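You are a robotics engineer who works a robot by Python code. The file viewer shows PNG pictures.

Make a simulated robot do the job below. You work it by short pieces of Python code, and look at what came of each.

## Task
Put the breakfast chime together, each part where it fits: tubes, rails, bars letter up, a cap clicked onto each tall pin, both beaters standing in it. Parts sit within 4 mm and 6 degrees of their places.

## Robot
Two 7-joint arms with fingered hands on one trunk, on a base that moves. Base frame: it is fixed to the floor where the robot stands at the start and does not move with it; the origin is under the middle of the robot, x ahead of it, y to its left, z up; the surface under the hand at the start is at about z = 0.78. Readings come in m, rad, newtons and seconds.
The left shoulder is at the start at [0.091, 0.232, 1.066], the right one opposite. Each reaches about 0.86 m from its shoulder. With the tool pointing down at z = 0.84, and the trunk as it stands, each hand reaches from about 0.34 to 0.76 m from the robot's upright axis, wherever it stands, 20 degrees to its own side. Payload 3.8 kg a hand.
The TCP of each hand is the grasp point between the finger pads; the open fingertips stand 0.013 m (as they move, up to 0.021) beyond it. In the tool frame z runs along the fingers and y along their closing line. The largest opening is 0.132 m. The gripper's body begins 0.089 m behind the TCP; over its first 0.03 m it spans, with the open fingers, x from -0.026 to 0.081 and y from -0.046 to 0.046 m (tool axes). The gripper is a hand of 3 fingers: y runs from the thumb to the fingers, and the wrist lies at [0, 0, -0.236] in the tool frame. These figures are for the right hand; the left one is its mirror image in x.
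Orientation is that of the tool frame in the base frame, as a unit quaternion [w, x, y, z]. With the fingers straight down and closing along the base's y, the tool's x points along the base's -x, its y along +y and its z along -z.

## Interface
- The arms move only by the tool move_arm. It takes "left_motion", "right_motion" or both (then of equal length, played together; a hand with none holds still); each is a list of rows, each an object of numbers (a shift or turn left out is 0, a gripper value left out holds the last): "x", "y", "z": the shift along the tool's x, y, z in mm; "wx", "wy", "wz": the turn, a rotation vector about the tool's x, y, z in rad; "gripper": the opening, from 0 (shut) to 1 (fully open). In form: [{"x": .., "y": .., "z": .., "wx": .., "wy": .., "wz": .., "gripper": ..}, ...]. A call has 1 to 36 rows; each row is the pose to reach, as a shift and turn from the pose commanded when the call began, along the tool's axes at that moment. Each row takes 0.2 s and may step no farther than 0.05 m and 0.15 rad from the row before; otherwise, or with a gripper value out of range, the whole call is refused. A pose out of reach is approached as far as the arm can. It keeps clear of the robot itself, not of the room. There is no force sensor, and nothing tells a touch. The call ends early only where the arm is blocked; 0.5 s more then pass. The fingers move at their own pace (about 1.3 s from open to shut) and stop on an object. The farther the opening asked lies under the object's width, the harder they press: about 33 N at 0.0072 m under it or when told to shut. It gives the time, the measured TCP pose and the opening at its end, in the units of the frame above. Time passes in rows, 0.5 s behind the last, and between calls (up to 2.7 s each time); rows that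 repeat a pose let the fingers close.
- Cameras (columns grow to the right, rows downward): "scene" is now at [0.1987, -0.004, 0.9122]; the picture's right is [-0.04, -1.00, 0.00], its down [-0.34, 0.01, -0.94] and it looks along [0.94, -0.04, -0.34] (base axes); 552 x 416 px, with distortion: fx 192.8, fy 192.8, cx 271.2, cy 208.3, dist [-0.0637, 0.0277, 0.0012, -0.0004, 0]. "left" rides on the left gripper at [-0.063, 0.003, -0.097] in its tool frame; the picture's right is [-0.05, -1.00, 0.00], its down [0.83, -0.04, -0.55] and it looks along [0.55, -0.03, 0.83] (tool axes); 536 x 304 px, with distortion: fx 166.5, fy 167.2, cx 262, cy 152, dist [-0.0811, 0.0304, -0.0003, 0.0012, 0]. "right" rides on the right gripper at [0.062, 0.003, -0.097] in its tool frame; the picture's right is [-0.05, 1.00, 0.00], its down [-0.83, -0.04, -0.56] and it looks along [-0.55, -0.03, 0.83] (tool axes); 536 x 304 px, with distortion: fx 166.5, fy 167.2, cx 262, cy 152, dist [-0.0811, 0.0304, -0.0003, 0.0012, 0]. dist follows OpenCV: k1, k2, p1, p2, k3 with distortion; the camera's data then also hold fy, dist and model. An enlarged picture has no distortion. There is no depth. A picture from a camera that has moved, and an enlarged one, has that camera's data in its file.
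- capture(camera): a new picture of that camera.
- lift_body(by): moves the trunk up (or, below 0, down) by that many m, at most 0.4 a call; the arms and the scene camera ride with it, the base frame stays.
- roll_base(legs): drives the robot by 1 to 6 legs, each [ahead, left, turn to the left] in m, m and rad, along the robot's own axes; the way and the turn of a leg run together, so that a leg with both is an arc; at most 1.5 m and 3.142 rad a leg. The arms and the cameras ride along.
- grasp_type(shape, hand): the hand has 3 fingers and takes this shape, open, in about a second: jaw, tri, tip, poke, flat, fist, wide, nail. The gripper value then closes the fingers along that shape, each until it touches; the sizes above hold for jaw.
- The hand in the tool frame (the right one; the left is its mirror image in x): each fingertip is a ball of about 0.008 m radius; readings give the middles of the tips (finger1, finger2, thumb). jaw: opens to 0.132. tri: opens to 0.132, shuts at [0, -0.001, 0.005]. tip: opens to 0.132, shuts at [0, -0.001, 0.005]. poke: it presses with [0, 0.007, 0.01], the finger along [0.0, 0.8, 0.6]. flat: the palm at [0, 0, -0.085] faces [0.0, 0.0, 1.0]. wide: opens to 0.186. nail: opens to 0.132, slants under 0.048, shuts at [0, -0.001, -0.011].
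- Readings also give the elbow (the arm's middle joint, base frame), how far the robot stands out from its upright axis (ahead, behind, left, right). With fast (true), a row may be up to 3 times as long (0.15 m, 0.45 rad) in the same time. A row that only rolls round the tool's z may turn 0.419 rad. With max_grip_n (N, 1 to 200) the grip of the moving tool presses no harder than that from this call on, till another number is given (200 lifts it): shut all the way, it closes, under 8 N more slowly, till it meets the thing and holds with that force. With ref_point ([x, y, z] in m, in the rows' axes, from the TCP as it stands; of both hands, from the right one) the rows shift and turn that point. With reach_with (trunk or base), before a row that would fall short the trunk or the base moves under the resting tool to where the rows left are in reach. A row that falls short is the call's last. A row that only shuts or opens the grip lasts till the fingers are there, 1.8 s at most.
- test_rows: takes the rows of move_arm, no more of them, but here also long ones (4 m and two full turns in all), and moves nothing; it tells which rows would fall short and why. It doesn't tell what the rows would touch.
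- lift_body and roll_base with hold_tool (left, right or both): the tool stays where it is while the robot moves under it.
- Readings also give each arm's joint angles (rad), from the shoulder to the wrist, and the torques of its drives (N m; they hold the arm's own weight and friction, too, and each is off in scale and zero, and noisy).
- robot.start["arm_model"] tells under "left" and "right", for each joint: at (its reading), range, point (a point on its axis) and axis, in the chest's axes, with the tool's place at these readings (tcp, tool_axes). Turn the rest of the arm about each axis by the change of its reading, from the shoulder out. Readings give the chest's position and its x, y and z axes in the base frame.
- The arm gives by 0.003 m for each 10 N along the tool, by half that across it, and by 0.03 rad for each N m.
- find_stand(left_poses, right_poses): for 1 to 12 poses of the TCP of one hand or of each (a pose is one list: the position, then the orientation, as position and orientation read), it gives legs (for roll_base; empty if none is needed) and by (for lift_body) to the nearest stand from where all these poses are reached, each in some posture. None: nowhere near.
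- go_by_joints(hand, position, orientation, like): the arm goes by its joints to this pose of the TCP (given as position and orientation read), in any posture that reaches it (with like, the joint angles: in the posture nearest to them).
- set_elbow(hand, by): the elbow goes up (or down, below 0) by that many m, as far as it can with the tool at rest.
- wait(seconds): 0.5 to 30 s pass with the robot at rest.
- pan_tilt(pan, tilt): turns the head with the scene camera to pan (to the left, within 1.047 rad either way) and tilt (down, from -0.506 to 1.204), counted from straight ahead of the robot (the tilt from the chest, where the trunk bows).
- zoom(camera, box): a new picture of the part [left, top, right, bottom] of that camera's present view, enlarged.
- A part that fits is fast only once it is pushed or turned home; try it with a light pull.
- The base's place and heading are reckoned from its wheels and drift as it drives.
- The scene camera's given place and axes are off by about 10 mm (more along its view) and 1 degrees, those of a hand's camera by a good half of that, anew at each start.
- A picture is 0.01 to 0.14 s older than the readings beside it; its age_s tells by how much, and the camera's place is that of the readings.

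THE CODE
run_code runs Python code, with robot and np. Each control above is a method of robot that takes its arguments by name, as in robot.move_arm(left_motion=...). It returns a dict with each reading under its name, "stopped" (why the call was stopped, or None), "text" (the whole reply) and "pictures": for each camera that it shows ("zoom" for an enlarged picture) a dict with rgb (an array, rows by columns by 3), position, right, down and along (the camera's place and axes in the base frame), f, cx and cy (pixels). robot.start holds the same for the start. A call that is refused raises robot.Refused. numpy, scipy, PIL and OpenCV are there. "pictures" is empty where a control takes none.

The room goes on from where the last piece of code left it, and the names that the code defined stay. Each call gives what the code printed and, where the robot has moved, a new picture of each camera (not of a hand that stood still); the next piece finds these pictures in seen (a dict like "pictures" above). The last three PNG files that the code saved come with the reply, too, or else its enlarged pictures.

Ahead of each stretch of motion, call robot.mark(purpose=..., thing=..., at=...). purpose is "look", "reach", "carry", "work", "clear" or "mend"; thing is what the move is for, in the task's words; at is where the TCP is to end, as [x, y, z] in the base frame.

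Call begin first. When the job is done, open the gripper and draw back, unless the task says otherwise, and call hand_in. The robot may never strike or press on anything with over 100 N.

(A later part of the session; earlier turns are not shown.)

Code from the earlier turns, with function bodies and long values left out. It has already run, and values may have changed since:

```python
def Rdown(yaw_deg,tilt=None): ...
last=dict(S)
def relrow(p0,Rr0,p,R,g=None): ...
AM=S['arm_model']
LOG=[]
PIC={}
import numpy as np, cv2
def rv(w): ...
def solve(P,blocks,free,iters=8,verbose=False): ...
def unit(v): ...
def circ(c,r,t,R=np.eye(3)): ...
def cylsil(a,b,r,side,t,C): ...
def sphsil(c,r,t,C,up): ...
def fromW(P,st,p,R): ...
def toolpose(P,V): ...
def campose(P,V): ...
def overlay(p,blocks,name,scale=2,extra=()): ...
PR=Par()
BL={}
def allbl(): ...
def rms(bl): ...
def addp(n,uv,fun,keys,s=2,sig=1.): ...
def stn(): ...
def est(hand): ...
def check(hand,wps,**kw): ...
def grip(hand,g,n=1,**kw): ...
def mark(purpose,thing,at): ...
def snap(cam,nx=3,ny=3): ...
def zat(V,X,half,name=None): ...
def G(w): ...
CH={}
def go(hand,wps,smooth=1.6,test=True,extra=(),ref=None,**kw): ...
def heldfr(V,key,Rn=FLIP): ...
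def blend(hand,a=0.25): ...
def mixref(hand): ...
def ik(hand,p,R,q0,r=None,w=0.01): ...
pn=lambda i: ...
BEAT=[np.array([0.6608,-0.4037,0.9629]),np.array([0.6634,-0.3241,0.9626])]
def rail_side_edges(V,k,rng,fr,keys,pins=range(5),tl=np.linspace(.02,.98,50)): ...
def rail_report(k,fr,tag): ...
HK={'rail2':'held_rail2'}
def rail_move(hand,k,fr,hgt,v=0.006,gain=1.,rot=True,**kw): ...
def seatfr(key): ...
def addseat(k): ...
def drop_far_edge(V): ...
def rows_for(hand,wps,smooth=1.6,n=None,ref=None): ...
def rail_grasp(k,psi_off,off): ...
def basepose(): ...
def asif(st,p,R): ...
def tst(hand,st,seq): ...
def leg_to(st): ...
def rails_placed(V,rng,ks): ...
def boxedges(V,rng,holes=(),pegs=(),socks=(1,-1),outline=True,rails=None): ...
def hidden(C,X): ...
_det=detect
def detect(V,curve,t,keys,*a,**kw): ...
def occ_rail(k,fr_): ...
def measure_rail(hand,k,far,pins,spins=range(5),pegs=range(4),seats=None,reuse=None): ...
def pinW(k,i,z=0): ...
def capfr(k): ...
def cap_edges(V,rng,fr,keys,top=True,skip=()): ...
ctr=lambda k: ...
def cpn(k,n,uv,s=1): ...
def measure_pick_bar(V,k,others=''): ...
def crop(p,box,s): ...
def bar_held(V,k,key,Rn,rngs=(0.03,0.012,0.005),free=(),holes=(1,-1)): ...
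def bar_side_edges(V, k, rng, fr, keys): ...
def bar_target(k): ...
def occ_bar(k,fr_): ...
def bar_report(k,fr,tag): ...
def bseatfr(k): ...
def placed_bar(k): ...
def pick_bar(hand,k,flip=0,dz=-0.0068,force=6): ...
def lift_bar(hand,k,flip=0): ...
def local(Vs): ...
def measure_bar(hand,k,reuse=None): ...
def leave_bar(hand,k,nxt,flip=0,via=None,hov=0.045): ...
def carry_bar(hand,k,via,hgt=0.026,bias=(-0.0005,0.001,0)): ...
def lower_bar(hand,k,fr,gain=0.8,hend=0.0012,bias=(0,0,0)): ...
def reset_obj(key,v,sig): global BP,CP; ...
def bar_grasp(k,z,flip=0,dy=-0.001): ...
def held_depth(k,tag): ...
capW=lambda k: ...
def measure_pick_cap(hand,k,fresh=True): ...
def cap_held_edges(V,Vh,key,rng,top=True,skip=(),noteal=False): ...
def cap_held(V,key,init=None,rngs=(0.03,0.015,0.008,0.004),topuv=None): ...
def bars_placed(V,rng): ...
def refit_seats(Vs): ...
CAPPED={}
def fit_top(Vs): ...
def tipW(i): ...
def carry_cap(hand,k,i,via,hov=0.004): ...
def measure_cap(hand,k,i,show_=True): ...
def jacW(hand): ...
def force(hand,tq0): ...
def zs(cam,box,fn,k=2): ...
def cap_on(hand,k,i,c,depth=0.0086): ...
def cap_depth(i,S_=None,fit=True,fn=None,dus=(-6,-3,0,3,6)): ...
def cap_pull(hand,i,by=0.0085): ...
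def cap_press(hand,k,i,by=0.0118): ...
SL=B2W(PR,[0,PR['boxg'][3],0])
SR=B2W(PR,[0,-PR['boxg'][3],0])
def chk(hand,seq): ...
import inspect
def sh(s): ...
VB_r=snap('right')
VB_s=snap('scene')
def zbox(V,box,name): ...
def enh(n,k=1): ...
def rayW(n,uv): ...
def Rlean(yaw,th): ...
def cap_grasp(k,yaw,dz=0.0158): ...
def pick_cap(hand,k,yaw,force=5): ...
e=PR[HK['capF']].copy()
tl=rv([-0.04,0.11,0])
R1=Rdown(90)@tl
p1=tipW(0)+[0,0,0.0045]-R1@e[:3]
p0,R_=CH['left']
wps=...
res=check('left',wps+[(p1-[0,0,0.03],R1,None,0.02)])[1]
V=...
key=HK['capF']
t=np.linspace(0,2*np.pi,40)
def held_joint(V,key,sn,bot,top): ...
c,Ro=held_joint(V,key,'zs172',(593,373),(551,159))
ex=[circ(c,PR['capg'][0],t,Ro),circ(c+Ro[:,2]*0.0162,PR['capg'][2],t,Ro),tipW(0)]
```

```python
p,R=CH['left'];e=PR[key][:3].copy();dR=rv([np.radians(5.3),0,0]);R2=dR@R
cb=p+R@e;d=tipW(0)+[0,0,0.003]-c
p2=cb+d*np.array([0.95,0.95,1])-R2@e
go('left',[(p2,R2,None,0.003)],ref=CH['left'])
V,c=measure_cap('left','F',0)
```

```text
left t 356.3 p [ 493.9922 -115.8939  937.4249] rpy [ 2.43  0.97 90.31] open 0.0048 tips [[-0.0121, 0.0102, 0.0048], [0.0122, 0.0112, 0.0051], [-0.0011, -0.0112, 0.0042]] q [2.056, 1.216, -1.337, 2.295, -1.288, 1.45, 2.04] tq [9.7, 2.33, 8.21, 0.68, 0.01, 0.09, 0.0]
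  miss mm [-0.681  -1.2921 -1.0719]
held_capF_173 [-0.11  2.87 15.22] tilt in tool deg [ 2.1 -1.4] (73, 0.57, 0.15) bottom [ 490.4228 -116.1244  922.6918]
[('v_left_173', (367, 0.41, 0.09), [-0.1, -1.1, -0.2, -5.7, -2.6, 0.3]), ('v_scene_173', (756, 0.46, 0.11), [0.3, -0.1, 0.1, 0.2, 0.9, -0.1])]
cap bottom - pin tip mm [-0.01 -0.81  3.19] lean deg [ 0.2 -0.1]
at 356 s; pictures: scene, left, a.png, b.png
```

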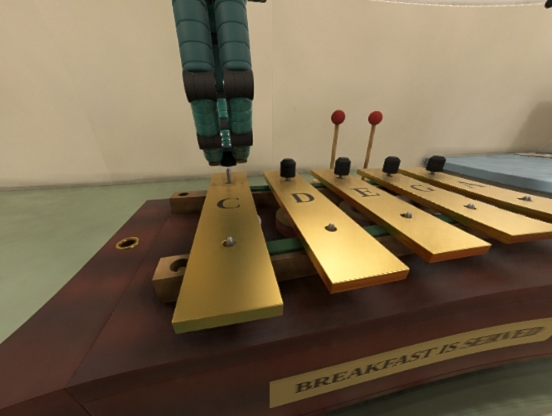

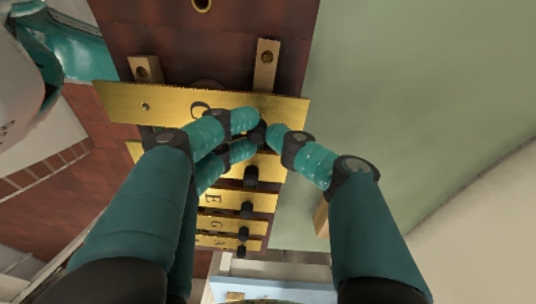

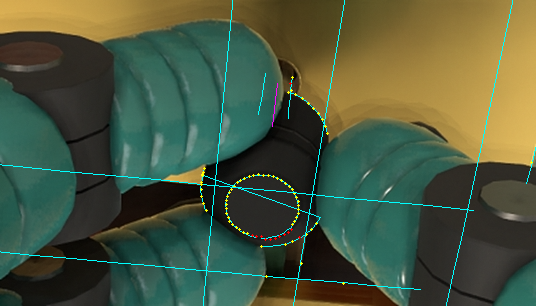

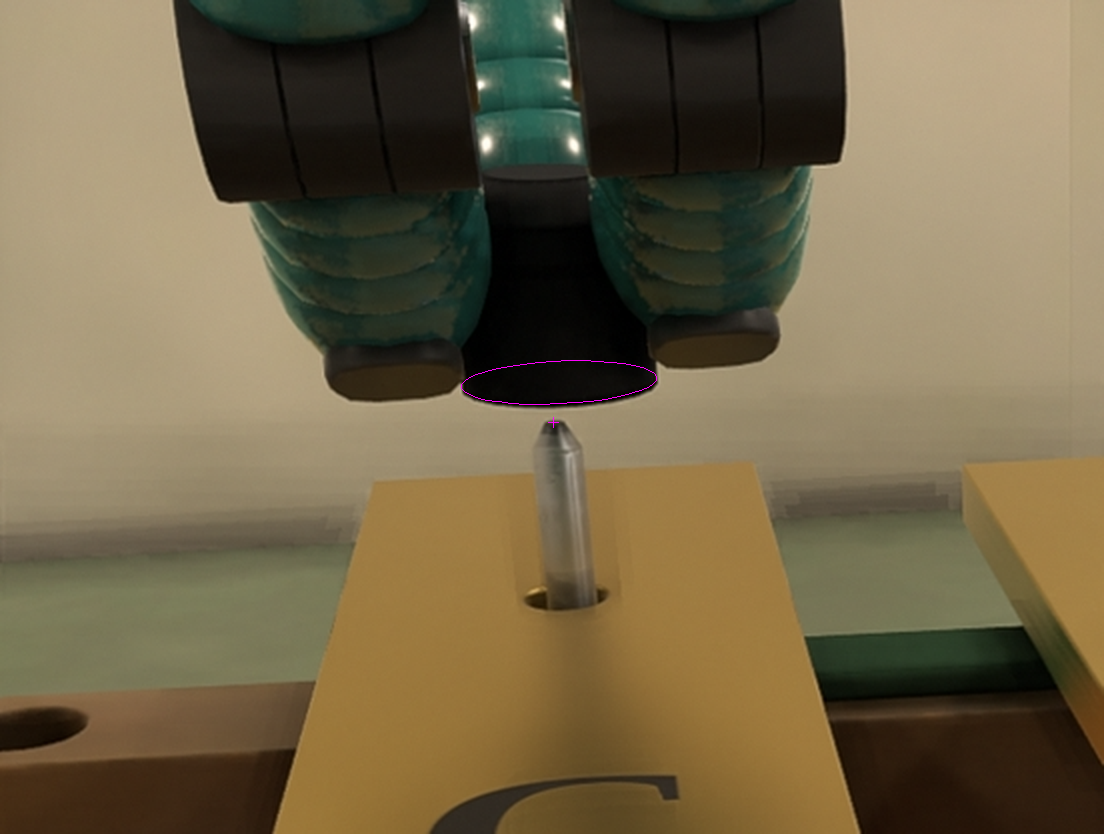

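```python
V,c=cap_on('left','F',0,c)
d=(c-tipW(0))*1000;m0=est('left')[0][2]-CH['left'][0][2]
if d[2]<-6.5 and np.linalg.norm(d[:2])<1.3: dep,tq0=cap_press('left','F',0)
print('compression',(est('left')[0][2]-CH['left'][0][2]-m0)*1000)
```

```text
left t 357.6 p [ 495.3165 -115.6795  926.3851] rpy [ 2.36  1.   90.33] open 0.0055 tips [[-0.0121, 0.0102, 0.0048], [0.012, 0.0123, 0.0044], [-0.0011, -0.0112, 0.0042]] q [2.032, 1.213, -1.349, 2.304, -1.323, 1.435, 2.046] tq [8.84, 2.47, 7.71, 1.04, -0.2, 0.01, 0.05]
  miss mm [ 0.6318 -1.7671 -0.3236]
held_capF_174 [ 0.31  3.18 15.26] tilt in tool deg [ 2.6 -0.2] (72, 0.74, 0.14) bottom [ 491.4181 -115.9427  911.1913]
[('v_left_174', (337, 0.39, 0.04), [-0.6, -0.4, -0.5, -0.2, 1.4, -0.8]), ('v_scene_174', (745, 0.48, 0.12), [0.3, -0.1, 0.1, 0.0, 0.9, -0.2])]
cap bottom - pin tip mm [ 0.44  0.06 -8.58] lean deg [-0.2  0.8]
left t 359.4 p [ 496.4675 -116.4123  920.0944] rpy [ 2.19  1.29 90.28] open 0.0045 tips [[-0.0115, 0.0052, 0.0039], [0.0118, 0.0099, 0.0034], [-0.0002, -0.0065, 0.0013]] q [2.016, 1.211, -1.354, 2.306, -1.346, 1.424, 2.046] tq [5.74, 1.62, 3.48, 1.47, -0.32, -0.59, -0.08]
  miss mm [ 1.1833 -2.5008  5.1856]
force on thing N (base) [  0.8  -1.  -13.4] z only -12.5
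[('v_scene_175', (753, 0.43, 0.12), [0.3, -0.0, 0.2, 0.0, 0.8, -0.1])]
pin 0 depth mm 9.85 [9.9 9.8 9.8 9.8 9.9 9.8]
compression 6.051277694689161
at 359 s; pictures: scene, left, a.png, b.png, c.png
```

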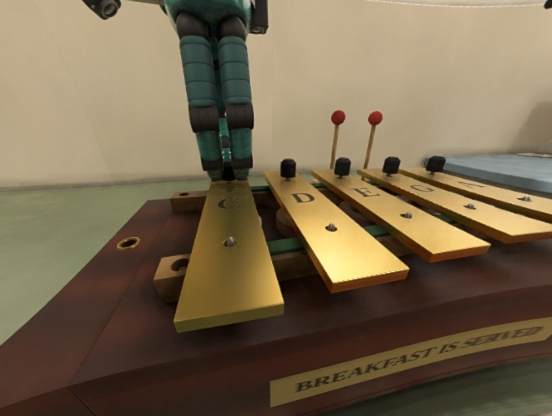

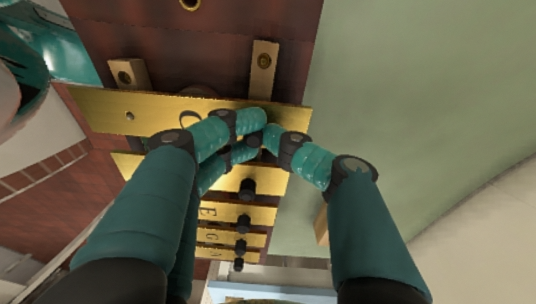

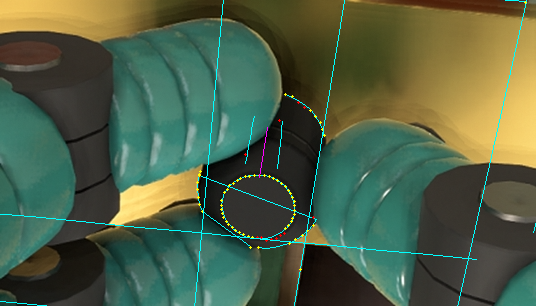

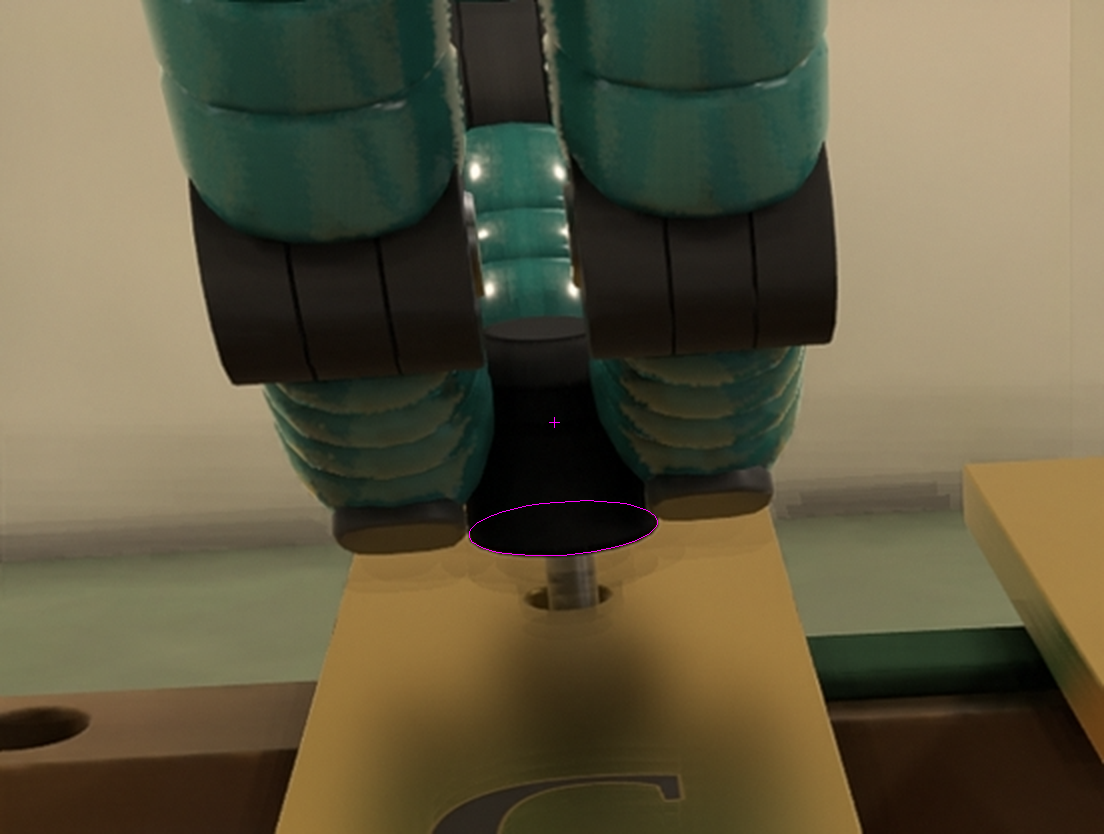

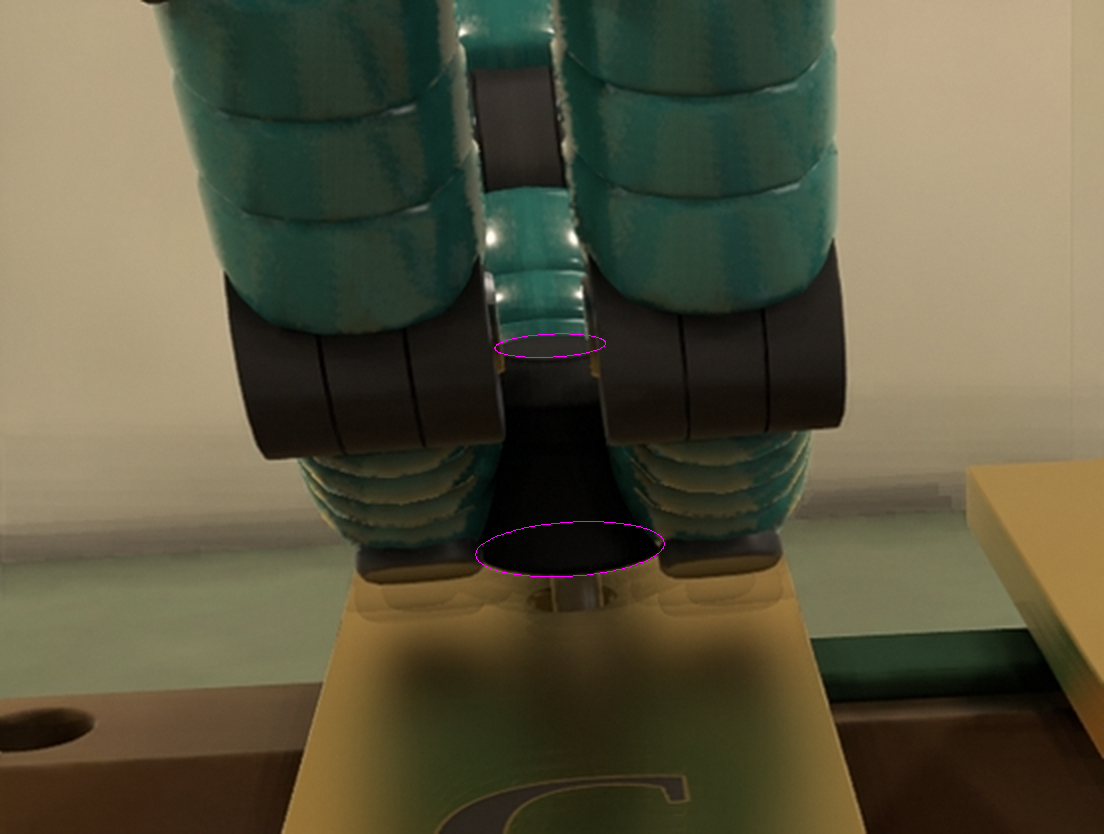

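```python
S_=snap('scene');[cap_depth(j,S_,fit=(j==0)) for j in (0,1,2)]
cap_pull('left',0,0.0105);force('left',tq0)
S_=snap('scene',1,1);cap_depth(0,S_,fit=False);cap_depth(1,S_,fit=False)
```

```text
[('v_scene_175', (754, 0.45, 0.12), [0.3, -0.0, 0.2, 0.0, 0.8, -0.1])]
pin 0 depth mm 9.85 [9.9 9.8 9.8 9.8 9.9 9.8]
pin 1 depth mm 10.0 [10. 10. 10. 10. 10. 10.]
pin 2 depth mm 10.01 [10.1 10.  10.  10.  10.  10. ]
left t 360.9 p [ 495.7668 -115.2067  922.8824] rpy [ 2.04  0.88 90.41] open 0.0033 tips [[-0.0117, 0.0081, 0.0045], [0.0117, 0.0122, 0.0056], [0.0001, -0.008, 0.0035]] q [2.025, 1.21, -1.351, 2.306, -1.335, 1.436, 2.051] tq [9.54, 2.84, 8.06, 1.57, 0.51, 0.81, 0.0]
  miss mm [ 0.4825 -1.2951 -2.5263]
force on thing N (base) [-1.2  3.5  4.3] z only 1.7
pin 0 depth mm 9.83 [9.9 9.8 9.8 9.8 9.8 9.8]
pin 1 depth mm 9.99 [10. 10. 10. 10. 10. 10.]
at 361 s; pictures: scene, a.png
```

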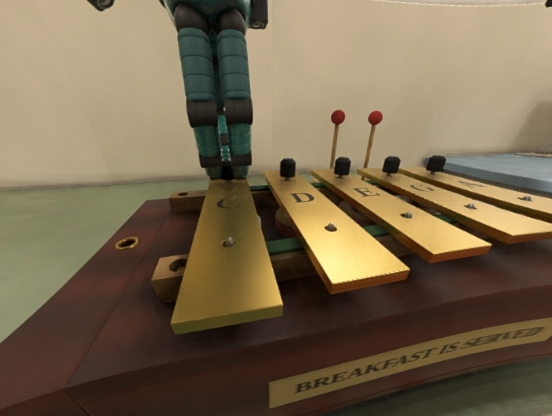

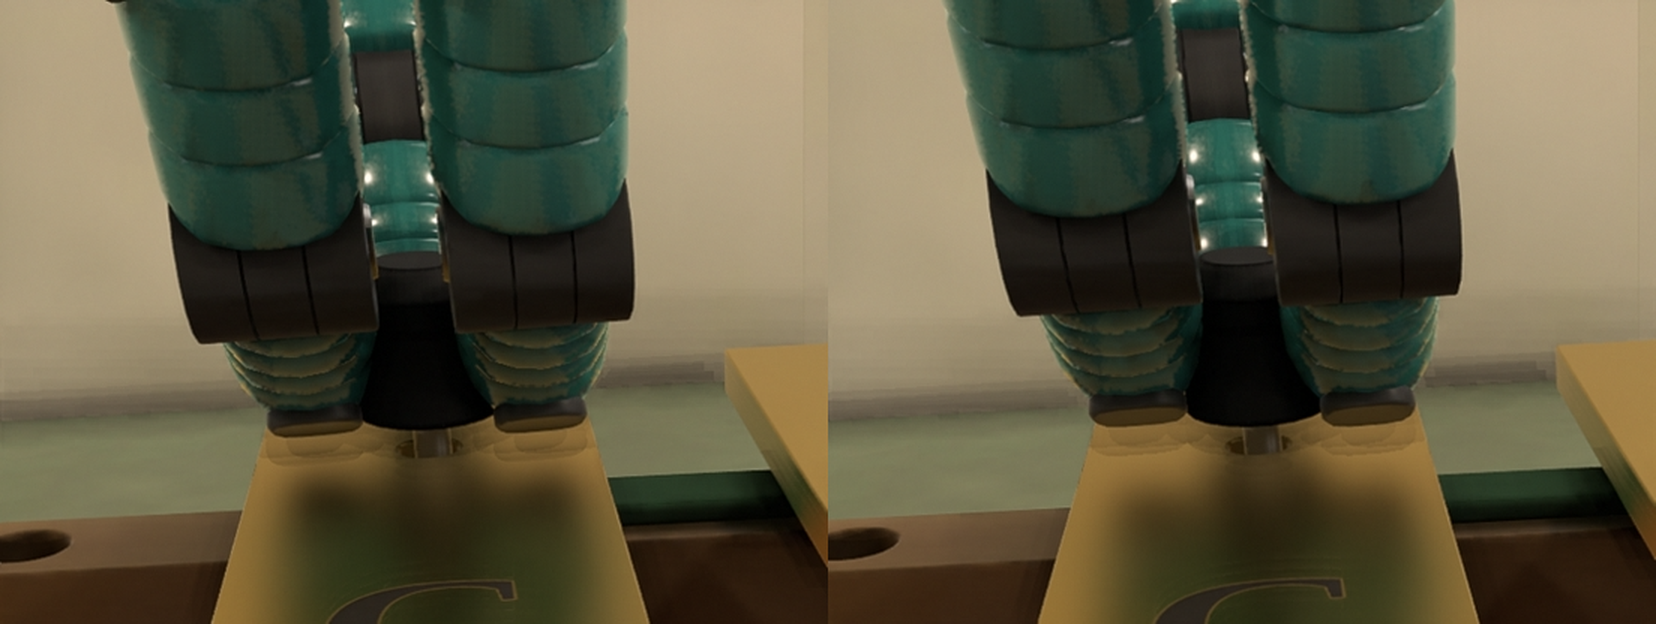

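```python
CAPPED[0]='F'
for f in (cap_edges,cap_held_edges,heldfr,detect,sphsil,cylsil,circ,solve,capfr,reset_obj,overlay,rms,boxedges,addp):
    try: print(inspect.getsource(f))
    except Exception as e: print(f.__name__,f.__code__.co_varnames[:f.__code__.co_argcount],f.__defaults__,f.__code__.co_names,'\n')
```

```text
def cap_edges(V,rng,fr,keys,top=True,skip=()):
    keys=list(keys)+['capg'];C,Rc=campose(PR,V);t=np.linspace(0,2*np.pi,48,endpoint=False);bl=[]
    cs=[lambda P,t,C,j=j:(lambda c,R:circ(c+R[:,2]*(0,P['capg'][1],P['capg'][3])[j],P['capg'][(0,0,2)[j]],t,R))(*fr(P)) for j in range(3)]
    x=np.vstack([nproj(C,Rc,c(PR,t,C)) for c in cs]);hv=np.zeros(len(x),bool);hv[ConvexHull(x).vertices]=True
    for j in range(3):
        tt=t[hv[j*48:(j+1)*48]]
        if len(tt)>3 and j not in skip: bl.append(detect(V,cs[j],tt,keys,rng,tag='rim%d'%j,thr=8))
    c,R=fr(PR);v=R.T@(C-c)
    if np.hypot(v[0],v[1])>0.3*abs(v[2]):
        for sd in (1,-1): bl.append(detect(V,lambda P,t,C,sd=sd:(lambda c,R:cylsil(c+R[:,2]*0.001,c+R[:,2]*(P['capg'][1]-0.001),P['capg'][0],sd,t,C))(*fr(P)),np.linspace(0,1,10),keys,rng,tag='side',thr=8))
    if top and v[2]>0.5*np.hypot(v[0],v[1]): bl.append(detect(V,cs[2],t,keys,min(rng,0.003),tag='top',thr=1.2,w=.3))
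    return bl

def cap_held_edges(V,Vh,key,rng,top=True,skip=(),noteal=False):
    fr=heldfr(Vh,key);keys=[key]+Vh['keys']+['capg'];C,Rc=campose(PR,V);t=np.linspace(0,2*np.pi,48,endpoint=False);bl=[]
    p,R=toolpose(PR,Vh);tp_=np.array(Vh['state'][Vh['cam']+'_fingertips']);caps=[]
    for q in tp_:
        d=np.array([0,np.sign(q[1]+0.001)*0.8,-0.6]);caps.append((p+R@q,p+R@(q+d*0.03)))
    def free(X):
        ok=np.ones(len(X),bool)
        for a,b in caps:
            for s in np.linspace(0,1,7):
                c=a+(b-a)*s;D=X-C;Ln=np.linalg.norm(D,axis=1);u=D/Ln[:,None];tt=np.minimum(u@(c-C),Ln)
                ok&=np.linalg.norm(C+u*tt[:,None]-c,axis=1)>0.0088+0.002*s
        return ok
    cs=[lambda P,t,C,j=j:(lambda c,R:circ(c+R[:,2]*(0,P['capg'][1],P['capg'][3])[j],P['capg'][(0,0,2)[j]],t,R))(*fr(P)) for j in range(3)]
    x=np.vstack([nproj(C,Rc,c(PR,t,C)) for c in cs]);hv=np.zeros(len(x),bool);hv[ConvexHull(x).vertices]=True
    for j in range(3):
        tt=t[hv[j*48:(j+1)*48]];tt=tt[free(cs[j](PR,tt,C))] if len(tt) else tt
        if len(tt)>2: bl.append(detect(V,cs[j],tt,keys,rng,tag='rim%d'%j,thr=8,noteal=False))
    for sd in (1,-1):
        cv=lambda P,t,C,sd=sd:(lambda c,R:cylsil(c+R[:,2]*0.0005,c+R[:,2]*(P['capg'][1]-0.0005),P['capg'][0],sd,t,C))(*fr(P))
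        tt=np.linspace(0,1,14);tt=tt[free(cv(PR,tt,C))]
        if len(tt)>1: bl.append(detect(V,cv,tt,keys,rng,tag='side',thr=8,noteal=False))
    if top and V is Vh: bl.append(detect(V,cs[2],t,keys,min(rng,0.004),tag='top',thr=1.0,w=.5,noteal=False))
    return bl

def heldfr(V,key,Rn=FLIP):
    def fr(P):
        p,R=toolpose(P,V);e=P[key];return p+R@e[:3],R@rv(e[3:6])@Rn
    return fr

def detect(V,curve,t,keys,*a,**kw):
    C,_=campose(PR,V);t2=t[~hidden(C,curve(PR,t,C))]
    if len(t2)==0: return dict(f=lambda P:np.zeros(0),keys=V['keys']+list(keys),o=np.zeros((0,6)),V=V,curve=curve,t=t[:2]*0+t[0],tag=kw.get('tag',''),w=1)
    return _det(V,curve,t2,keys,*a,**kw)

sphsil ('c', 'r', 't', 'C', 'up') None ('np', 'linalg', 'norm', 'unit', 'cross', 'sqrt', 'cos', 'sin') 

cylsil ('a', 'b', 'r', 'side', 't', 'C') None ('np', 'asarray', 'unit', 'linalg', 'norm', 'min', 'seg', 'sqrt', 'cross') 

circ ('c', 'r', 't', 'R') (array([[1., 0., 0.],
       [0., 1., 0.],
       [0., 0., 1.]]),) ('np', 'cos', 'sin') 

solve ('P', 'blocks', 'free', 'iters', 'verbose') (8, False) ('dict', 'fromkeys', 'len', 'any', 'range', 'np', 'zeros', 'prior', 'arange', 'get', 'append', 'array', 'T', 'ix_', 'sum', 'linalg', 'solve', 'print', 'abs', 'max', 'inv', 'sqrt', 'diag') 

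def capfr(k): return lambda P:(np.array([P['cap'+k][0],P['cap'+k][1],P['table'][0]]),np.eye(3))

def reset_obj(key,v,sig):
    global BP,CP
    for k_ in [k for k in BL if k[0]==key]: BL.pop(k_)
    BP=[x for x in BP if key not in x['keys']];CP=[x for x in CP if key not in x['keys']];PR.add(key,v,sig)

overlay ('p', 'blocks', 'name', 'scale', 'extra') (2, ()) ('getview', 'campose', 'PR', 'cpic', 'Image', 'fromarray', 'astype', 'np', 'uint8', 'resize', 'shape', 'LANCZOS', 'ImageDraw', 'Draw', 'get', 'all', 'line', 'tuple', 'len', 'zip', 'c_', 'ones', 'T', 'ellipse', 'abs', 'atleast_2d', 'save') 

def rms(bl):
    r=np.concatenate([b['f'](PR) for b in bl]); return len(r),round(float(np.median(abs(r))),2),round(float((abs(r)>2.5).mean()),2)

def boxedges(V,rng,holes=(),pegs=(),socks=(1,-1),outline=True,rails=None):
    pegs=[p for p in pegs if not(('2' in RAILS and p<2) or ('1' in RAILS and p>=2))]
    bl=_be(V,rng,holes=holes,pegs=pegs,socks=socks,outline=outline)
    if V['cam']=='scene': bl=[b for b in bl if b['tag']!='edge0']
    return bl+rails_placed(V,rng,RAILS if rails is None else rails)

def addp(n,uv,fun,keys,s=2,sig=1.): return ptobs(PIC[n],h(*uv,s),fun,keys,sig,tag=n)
at 361 s; pictures: none, as the robot has not moved
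```

```python
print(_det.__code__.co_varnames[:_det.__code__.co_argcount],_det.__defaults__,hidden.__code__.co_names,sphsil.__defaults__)
for j in (0,1): PR.add('beat%d'%j,[*BEAT[j],0,0],[.004,.004,.004,.03,.03])
PR.add('beatg',[0.0125,0.0033,0.175],[.001,.001,.02])
def beatfr(j): return lambda P:(np.array(P['beat%d'%j][:3]),unit(np.array([P['beat%d'%j][3],P['beat%d'%j][4],-1.])))
def beat_edges(V,fr,keys,rng,s0=0.02,s1=0.115,head=True,n=30):
    keys=list(keys)+['beatg'];bl=[];C,_=campose(PR,V)
    if head:
        t=np.linspace(0,2*np.pi,48,endpoint=False);c,d=fr(PR);cv=lambda P,t,C:sphsil(fr(P)[0],P['beatg'][0],t,C,np.array([0.01,0.02,1.]))
        X=cv(PR,t,C);u=unit(c-C);dd=unit(d-u*(d@u));w=(X-c);ok=(w@dd<0)|(np.abs(w@np.cross(u,dd))>0.006)
        bl.append(detect(V,cv,t[ok],keys,rng,tag='head',thr=6))
    for sd in (1,-1):
        cv=lambda P,t,C,sd=sd:(lambda c,d:cylsil(c+d*s0,c+d*s1,P['beatg'][1],sd,t,C))(*fr(P))
        bl.append(detect(V,cv,np.linspace(0,1,n),keys,rng,tag='shaft',thr=4))
    return bl
Vr=snap('right');S_=snap('scene');fit_top([Vr,S_])
for j,b in enumerate(BEAT):
    zat(Vr,b-[0,0,0.06],30,'cr%d'%j);zat(S_,b-[0,0,0.03],35,'cs%d'%j)
Vs=[VB_r,VB_s,Vr,S_]
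for rng in (0.012,0.006,0.003):
    for j in (0,1):
        for v in Vs: BL[('beat%d'%j,v['name'])]=beat_edges(v,beatfr(j),['beat%d'%j],rng,s1=0.115 if v['cam']!='scene' else 0.07)
    solve(PR,[b for k in BL if k[0].startswith('beat') for b in BL[k]],['beat0','beat1','beatg'])
for j in (0,1): print(PR['beat%d'%j]*1000,[rms(BL[('beat%d'%j,v['name'])]) for v in Vs])
print(PR['beatg']*1000)
overlay(PIC['br0'],allbl(),'a.png',2);overlay(PIC['cs0'],allbl(),'b.png',2)
```

```text
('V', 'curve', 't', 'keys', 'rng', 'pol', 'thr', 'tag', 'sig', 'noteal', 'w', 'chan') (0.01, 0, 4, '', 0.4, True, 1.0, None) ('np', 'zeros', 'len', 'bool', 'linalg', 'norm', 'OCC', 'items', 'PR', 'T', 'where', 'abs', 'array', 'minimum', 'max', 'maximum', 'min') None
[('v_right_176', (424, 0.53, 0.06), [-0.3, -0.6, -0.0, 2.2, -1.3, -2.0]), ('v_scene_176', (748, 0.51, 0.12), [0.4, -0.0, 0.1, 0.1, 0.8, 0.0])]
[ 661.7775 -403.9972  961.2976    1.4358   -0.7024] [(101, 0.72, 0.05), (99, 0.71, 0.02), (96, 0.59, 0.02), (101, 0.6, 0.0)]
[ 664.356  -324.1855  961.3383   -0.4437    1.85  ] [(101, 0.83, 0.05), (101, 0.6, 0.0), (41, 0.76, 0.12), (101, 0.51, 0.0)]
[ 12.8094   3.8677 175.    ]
at 361 s; pictures: a.png, b.png
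```

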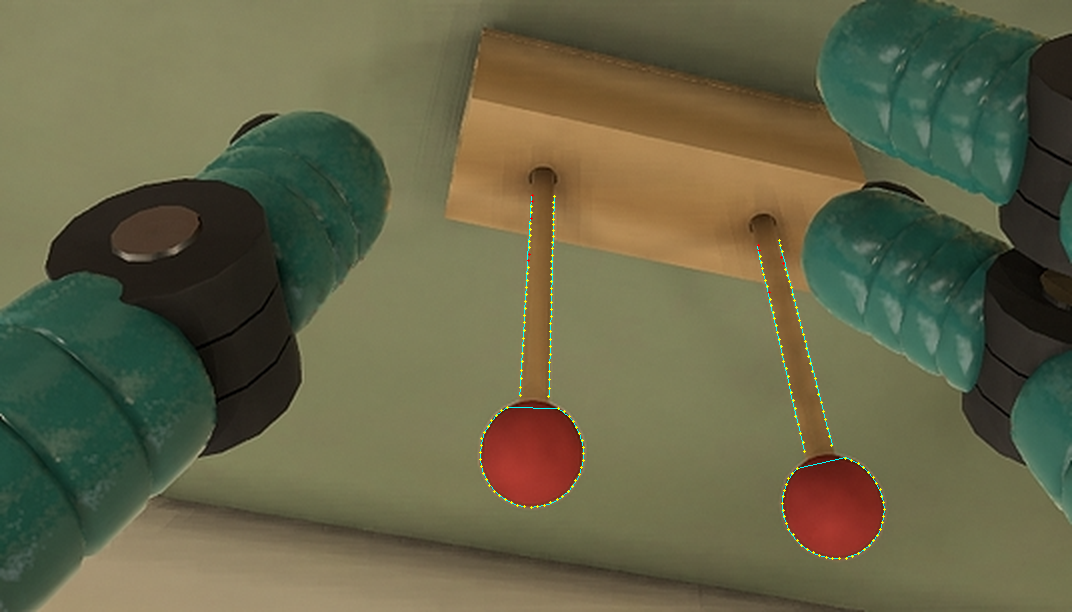

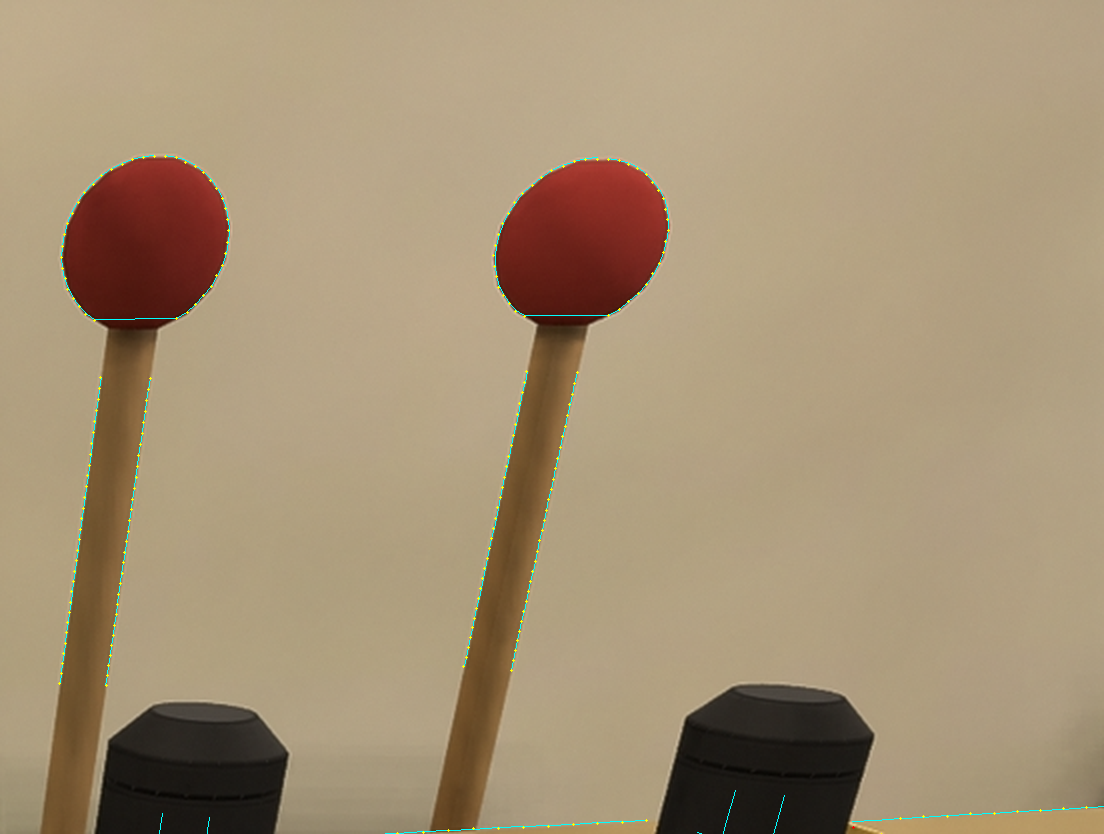

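```python
def beat_grasp(j,yaw):
    R=Rdown(yaw)@rv([-0.02,0,0]);return np.array(PR['beat%d'%j][:3])-R@[0,0.0015,0.0042],R
pg,Rg=beat_grasp(1,70);p,R=CH['left']
wps=[(p+[0,0,0.04],R,None,0.016),(np.array([0.54,-0.165,1.01]),Rdown(82),G(0.035),0.04),(pg+[-0.015,0.02,0.06],Rg,G(0.042),0.04),(pg+[0,0,0.042],Rg,None,0.02)]
fut=[(pg,Rg,None,0.03),(pg+[0,0,0.075],Rg,None,0.04),(np.array([0.60,-0.24,1.125]),Rg,None,0.08),(SL+[0.01,0,0.24],Rg,None,0.08),(SL+[0,0,0.10],Rg,None,0.05)]
res=check('left',wps+fut)[1];print(res[:300])
def measure_beater(hand,j):
    V=snap(hand);S_=snap('scene');L=len(LOG);b=np.array(PR['beat%d'%j][:3]);k='beat%d'%j
    zat(V,b,30,'zb%d'%L);zat(V,b-[0,0,0.09],30,'zb2%d'%L);zat(S_,b-[0,0,0.02],35,'zbs%d'%L)
    fit_top([S_])
    for rng in (0.02,0.008,0.003):
        for jj in (0,1):
            if jj in STOOD: continue
            BL[('beat%d'%jj,V['name'])]=beat_edges(V,beatfr(jj),['beat%d'%jj],rng)
        solve(PR,[x for kk in BL if kk[1]==V['name'] for x in BL[kk]],[V['name']])
    p,R=est(hand);print(V['name'],PR[V['name']]*1000,rms(BL[(k,V['name'])]),'head in tool',R.T@(b-p)*1000)
    overlay(PIC['zb%d'%L],allbl(),'a.png',2);overlay(PIC['zbs%d'%L],[],'b.png',2);return V
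STOOD={}
if 'every row' in res:
    mark('clear','cap',p+[0,0,0.04])
    go('left',[(p+[0,0,0.0005],R,G(0.024),0.001)],ref=CH['left'])
    mark('reach','beater',pg);go('left',wps,ref=CH['left'])
    V=measure_beater('left',1);blend('left')
    S_=snap('scene');[cap_depth(j,S_,fit=(j==0),fn='c.png' if j==0 else None) for j in range(5)]
```

```text
left hand would fall short: row 24 (row 24: joint 4, 6 at its end (1 is at the shoulder); short by 0.007 m and 0.017 rad; another posture of the arm reaches the last pose; with reach_with the robot looks for a place from which the rows are in reach)
at 361 s; pictures: scene
```

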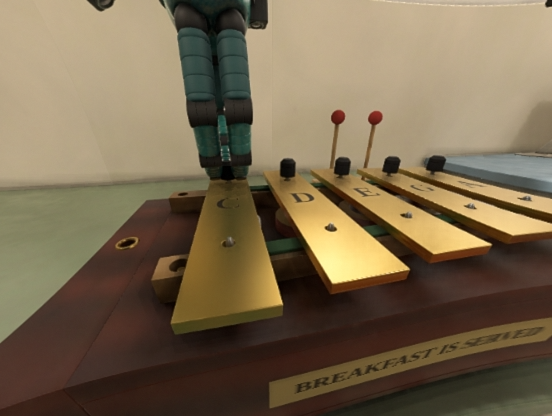

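```python
for zs_ in ([0.24,0.21,0.18,0.15,0.12,0.10],[0.21,0.18,0.15,0.12],[0.20,0.17,0.14,0.13]):
  for yaw in (70,):
    Rr=Rdown(yaw);seq=[(pg,Rg,None,0.5),(pg+[0,0,0.075],Rg,None,0.5),(np.array([0.60,-0.24,1.11]),Rg,None,0.5),(np.array([0.55,-0.05,1.10]),Rr,None,0.5)]+[(SL+[0,0,z],Rr,None,0.5) for z in zs_]
    rows=[relrow(*fromW(PR,stn(),*CH['left']),*fromW(PR,stn(),a,b),None) for a,b,_,_ in [(p+[0,0,0.06],R,0,0)]+seq]
    print(zs_,robot.test_rows(left_motion=rows)['text'].split('\n')[0][:330])
q=np.array(last['left_joint angles'])
for z in (0.24,0.2,0.17,0.14,0.12,0.10):
    q,e,el=ik('left',*fromW(PR,stn(),SL+[0,0,z],Rdown(70)),q);print(z,np.round(q,2),round(e,4),np.round(el,3))
print(np.round(AM['left']['range'],2))
```

```text
[0.24, 0.21, 0.18, 0.15, 0.12, 0.1] left hand would fall short: row 11 (row 11: joint 4, 6 at its end (1 is at the shoulder); short by 0.015 m and 0.0 rad; another posture of the arm reaches the last pose; with reach_with the robot looks for a place from which the rows are in reach)
[0.21, 0.18, 0.15, 0.12] every row is in reach
[0.2, 0.17, 0.14, 0.13] every row is in reach
0.24 [ 2.38  1.38 -1.    2.26 -0.74  1.81  1.75] 0.0 [0.571 0.216 1.265]
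0.2 [ 2.31  1.4  -1.03  2.37 -0.81  1.72  1.76] 0.0 [0.576 0.221 1.252]
0.17 [ 2.25  1.41 -1.05  2.44 -0.87  1.66  1.78] 0.0 [0.58  0.224 1.242]
0.14 [ 2.2   1.41 -1.08  2.5  -0.95  1.6   1.79] 0.0 [0.585 0.224 1.231]
0.12 [ 1.68  1.11 -0.51  2.51 -1.04  1.95  2.04] 0.0002 [0.625 0.164 1.113]
0.1 [ 1.58  1.04 -0.48  2.51 -1.1   2.01  2.05] 0.0063 [0.626 0.154 1.081]
[[-1.15  2.97]
 [-0.4   2.57]
 [-2.57  2.57]
 [ 0.03  2.51]
 [-2.86  2.86]
 [-2.01  2.01]
 [-3.    3.  ]]
at 361 s; pictures: scene
```

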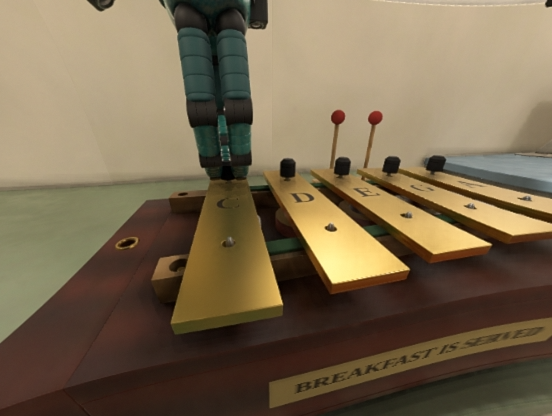

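```python
p,R=CH['left']
pg,Rg=beat_grasp(0,10)
wr=[(np.array([0.58,-0.42,1.045]),Rdown(6),G(0.042),0.045),(pg+[-0.012,0,0.055],Rg,None,0.035),(pg+[0,0,0.042],Rg,None,0.02)]
fut=[(pg,Rg,None,0.03),(pg+[0,0,0.075],Rg,None,0.04),(np.array([0.60,-0.415,1.11]),Rg,None,0.08),(SR+[0.01,0,0.22],Rg,None,0.08),(SR+[0,0,0.08],Rg,None,0.05)]
res=check('right',wr+fut)[1];print(res[:300])
if 'every row' in res:
    mark('clear','cap',[0.53,-0.10,1.02])
    go('left',[(p+[0,0,0.0005],R,G(0.024),0.001)],ref=CH['left'])
    go('left',[(p+[0,0,0.04],R,None,0.016),(np.array([0.53,-0.10,1.02]),Rdown(80),G(0.042),0.04)],ref=CH['left'])
    mark('reach','beater',pg);go('right',wr)
    V=measure_beater('right',0);blend('right')
    S_=snap('scene');[cap_depth(j,S_,fit=(j==0),fn='c.png' if j==0 else None) for j in range(5)]
```

```text
every row is in reach
left t 362.4 p [ 495.3304 -114.8475  924.7305] rpy [ 2.09  0.77 90.36] open 0.024 tips [[-0.0118, 0.0202, 0.0049], [0.0121, 0.0199, 0.0051], [0.0008, -0.0208, 0.0041]] q [2.04, 1.211, -1.365, 2.304, -1.326, 1.429, 2.046] tq [9.12, 3.15, 8.55, 0.73, 0.01, 0.09, -0.09]
  miss mm [ 0.0462 -0.936  -1.1782]
left t 364.2 p [ 531.1662 -101.5203 1018.4746] rpy [-0.02 -0.09 79.95] open 0.0416 tips [[-0.0119, 0.0283, 0.0052], [0.0122, 0.0294, 0.005], [0.0001, -0.0303, 0.0037]] q [2.159, 1.293, -1.23, 2.161, -1.138, 1.648, 1.719] tq [8.74, 1.43, 7.83, -0.05, -0.12, 0.01, 0.07]
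  miss mm [ 1.1662 -1.5203 -1.5254]
right t 366.1 p [ 661.6488 -408.4807 1007.6173] rpy [ 1.26 -0.01 10.05] open 0.0414 tips [[0.0121, 0.0293, 0.0049], [-0.0119, 0.0288, 0.0056], [-0.0002, -0.0298, 0.0042]] q [2.19, 0.419, -1.269, 0.508, 1.656, -1.778, -1.674] tq [18.67, 6.05, 3.52, 0.18, 0.03, 0.08, 0.04]
  miss mm [-0.4037 -2.9238  0.1505]
[('v_scene_179', (755, 0.36, 0.12), [0.3, -0.0, 0.1, 0.0, 0.7, 0.2])]
v_right_179 [ 0.8944 -0.104   0.4382  2.1133  4.4836  2.0655] (87, 0.98, 0.02) head in tool [-0.1236  3.4504 46.5991]
  est-chain mm [ 0.6109 -2.9744  0.3288] deg [0.2457 0.2896 0.1519]
[('v_scene_179', (752, 0.41, 0.13), [0.3, -0.0, 0.2, 0.0, 0.8, 0.2])]
pin 0 depth mm 9.8 [9.8 9.8 9.8 9.8 9.8 9.8]
pin 1 depth mm 9.94 [ 9.9 10.   9.9  9.9  9.9 10. ]
pin 2 depth mm 9.95 [10.  10.  10.   9.9  9.9  9.9]
pin 3 depth mm 10.0 [10. 10. 10. 10. 10. 10.]
pin 4 depth mm 10.07 [10.1 10.1 10.1 10.1 10.1 10.1]
at 366 s; pictures: scene, right, left, a.png, b.png, c.png
```

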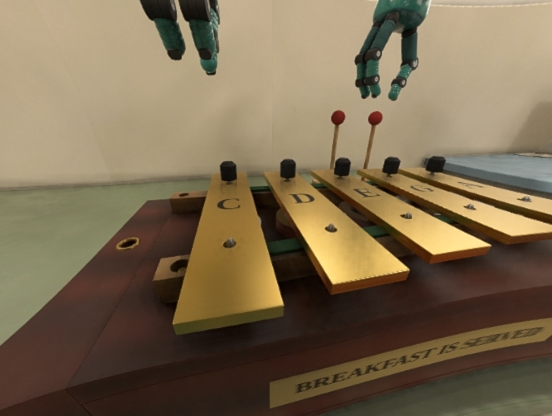

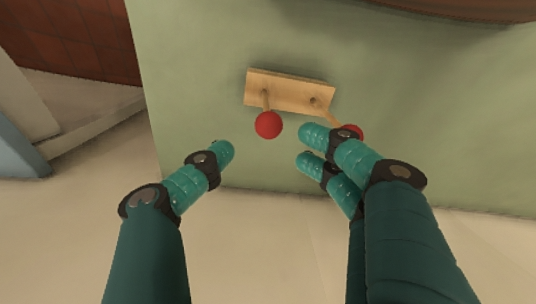

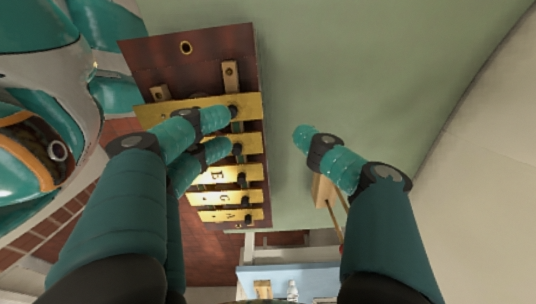

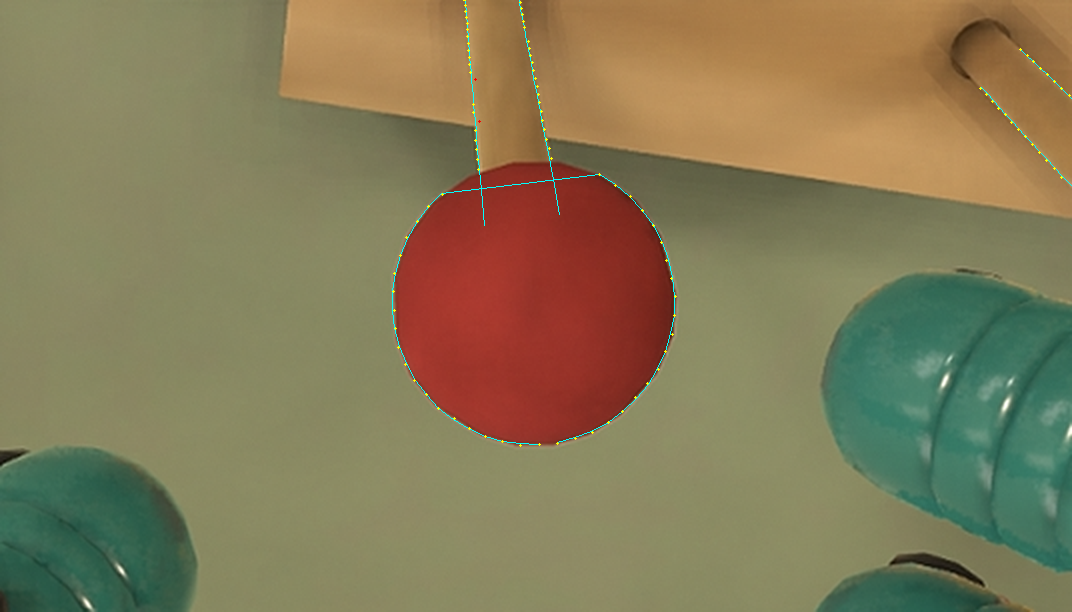

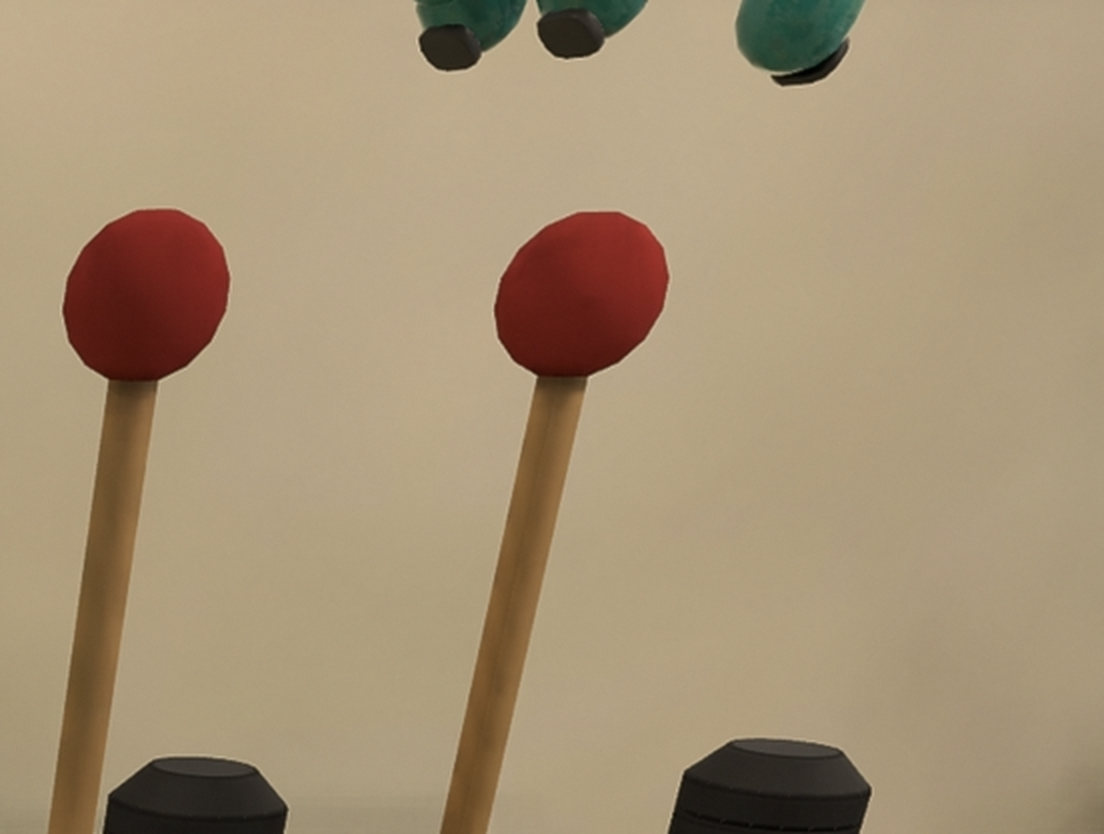

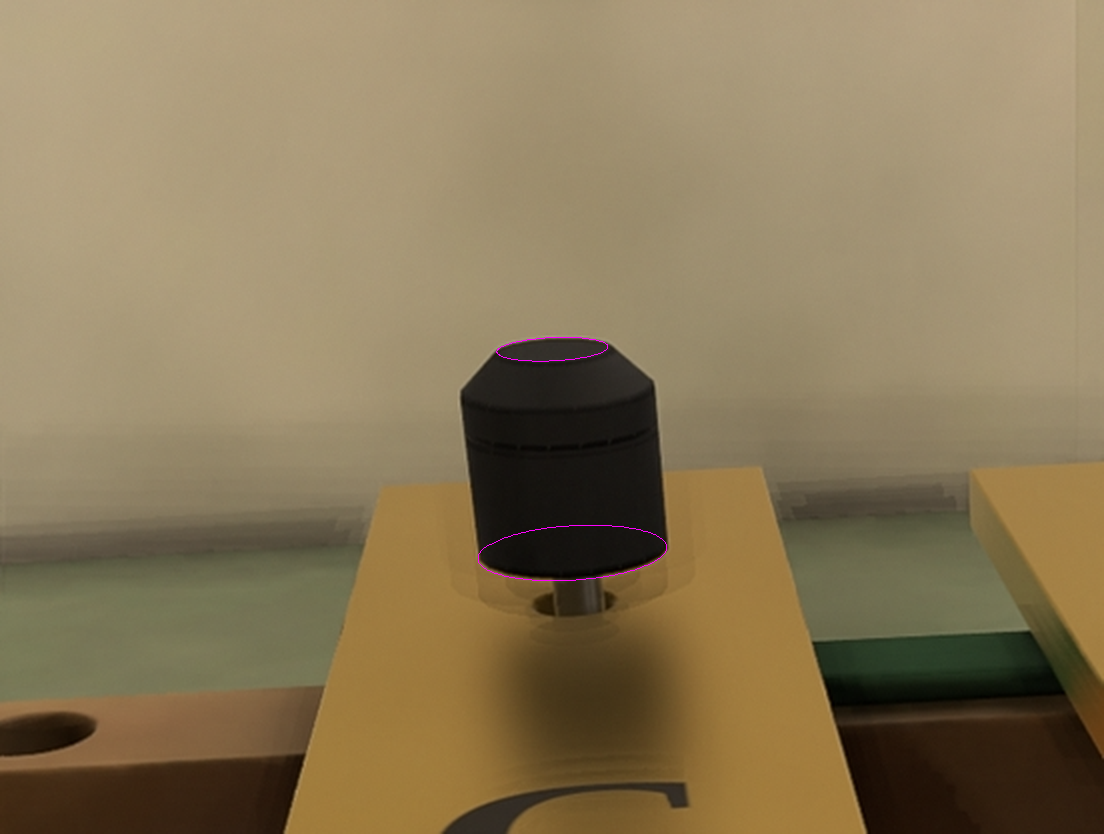

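```python
def beat_held(V,key,rngs=(0.012,0.006,0.003),s1=0.11,S_=None):
    fr=lambda P:(lambda p,R,e:(p+R@e[:3],R@unit(np.array([e[3],e[4],1.]))))(*toolpose(P,V),P[key])
    for rng in rngs:
        bl=beat_edges(V,fr,[key]+V['keys'],rng,s0=0.03,s1=s1,n=50)
        BL[(key,V['name'])]=bl
        if S_ is not None: BL[(key,S_['name'])]=beat_edges(S_,fr,[key]+V['keys'],rng,s0=0.03,s1=s1,head=False);bl=bl+BL[(key,S_['name'])]
        solve(PR,bl,[key])
    c,d=fr(PR);print(key,'head in tool',np.round(PR[key][:3]*1000,2),'tilt deg',np.round(np.degrees(PR[key][3:]),2),rms(bl),'world head',c*1000,'lean deg',np.round(np.degrees(d[:2]),2));return fr
def pick_beater(hand,j,yaw):
    pg,R=beat_grasp(j,yaw);go(hand,[(pg+[0,0,0.015],R,None,0.016),(pg,R,None,0.008)],ref=mixref(hand))
    V=measure_beater(hand,j);p,Rn=est(hand);e=Rn.T@(np.array(PR['beat%d'%j][:3])-p)-[0,0.0015,0.0042];print('err in tool',e*1000)
    if abs(e[2])>0.0015 or np.linalg.norm(e[:2])>0.003:
        p,R=CH[hand];go(hand,[(p+Rn@e*0.8,R,None,0.003)],ref=CH[hand])
    grip(hand,0,max_grip_n=8)
    V=snap(hand,1,1);L=len(LOG);b=np.array(PR['beat%d'%j][:3]);zat(V,b,30,'zb%d'%L);zat(V,b-[0,0,0.08],30,'zb2%d'%L)
    key='held_beat%d_%d'%(j,L);p,R=est(hand);c=R.T@(b-p);n=R.T@[0,0,-1.];PR.add(key,[*c,n[0],n[1]],[.002,.002,.002,.03,.03]);HK['beat%d'%j]=key
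    beat_held(V,key);overlay(PIC['zb%d'%L],allbl(),'a.png',2)
    S_=snap('scene',1,1);zat(S_,b,35,'t1');overlay(PIC['t1'],[],'b.png',2);return V
V=pick_beater('right',0,10)
```

```text
right t 367.5 p [ 661.1241 -404.2163  965.0761] rpy [1.2  0.03 9.98] open 0.0414 tips [[0.0121, 0.0293, 0.0049], [-0.0119, 0.0288, 0.0056], [-0.0002, -0.0298, 0.0042]] q [2.105, 0.461, -1.258, 0.66, 1.634, -1.716, -1.59] tq [18.86, 5.94, 4.12, 0.27, 0.05, -0.03, -0.02]
  miss mm [-0.9284  1.3406 -0.3907]
[('v_scene_180', (753, 0.36, 0.13), [0.3, -0.1, 0.1, 0.1, 0.6, 0.0])]
v_right_180 [ 1.0913 -0.1615  0.8063  2.4321  0.9177  0.7174] (88, 0.89, 0.03) head in tool [0.1442 0.6658 4.8775]
err in tool [ 0.1442 -0.8342  0.6775]
right t 369.1 p [ 661.0684 -404.0305  965.1412] rpy [1.2  0.03 9.98] open 0.0176 tips [[0.0113, 0.0174, 0.0051], [-0.0121, 0.018, 0.0055], [0.0009, -0.016, 0.0042]] q [2.105, 0.461, -1.258, 0.66, 1.634, -1.716, -1.59] tq [18.27, 5.87, 4.16, 0.08, 0.05, -0.03, -0.01]
held_beat0_181 head in tool [0.02 3.07 3.43] tilt deg [ 1.44 -2.5 ] (126, 0.44, 0.05) world head [ 660.3579 -401.2905  962.0623] lean deg [-1.14 -1.53]
at 369 s; pictures: scene, right, a.png, b.png
```

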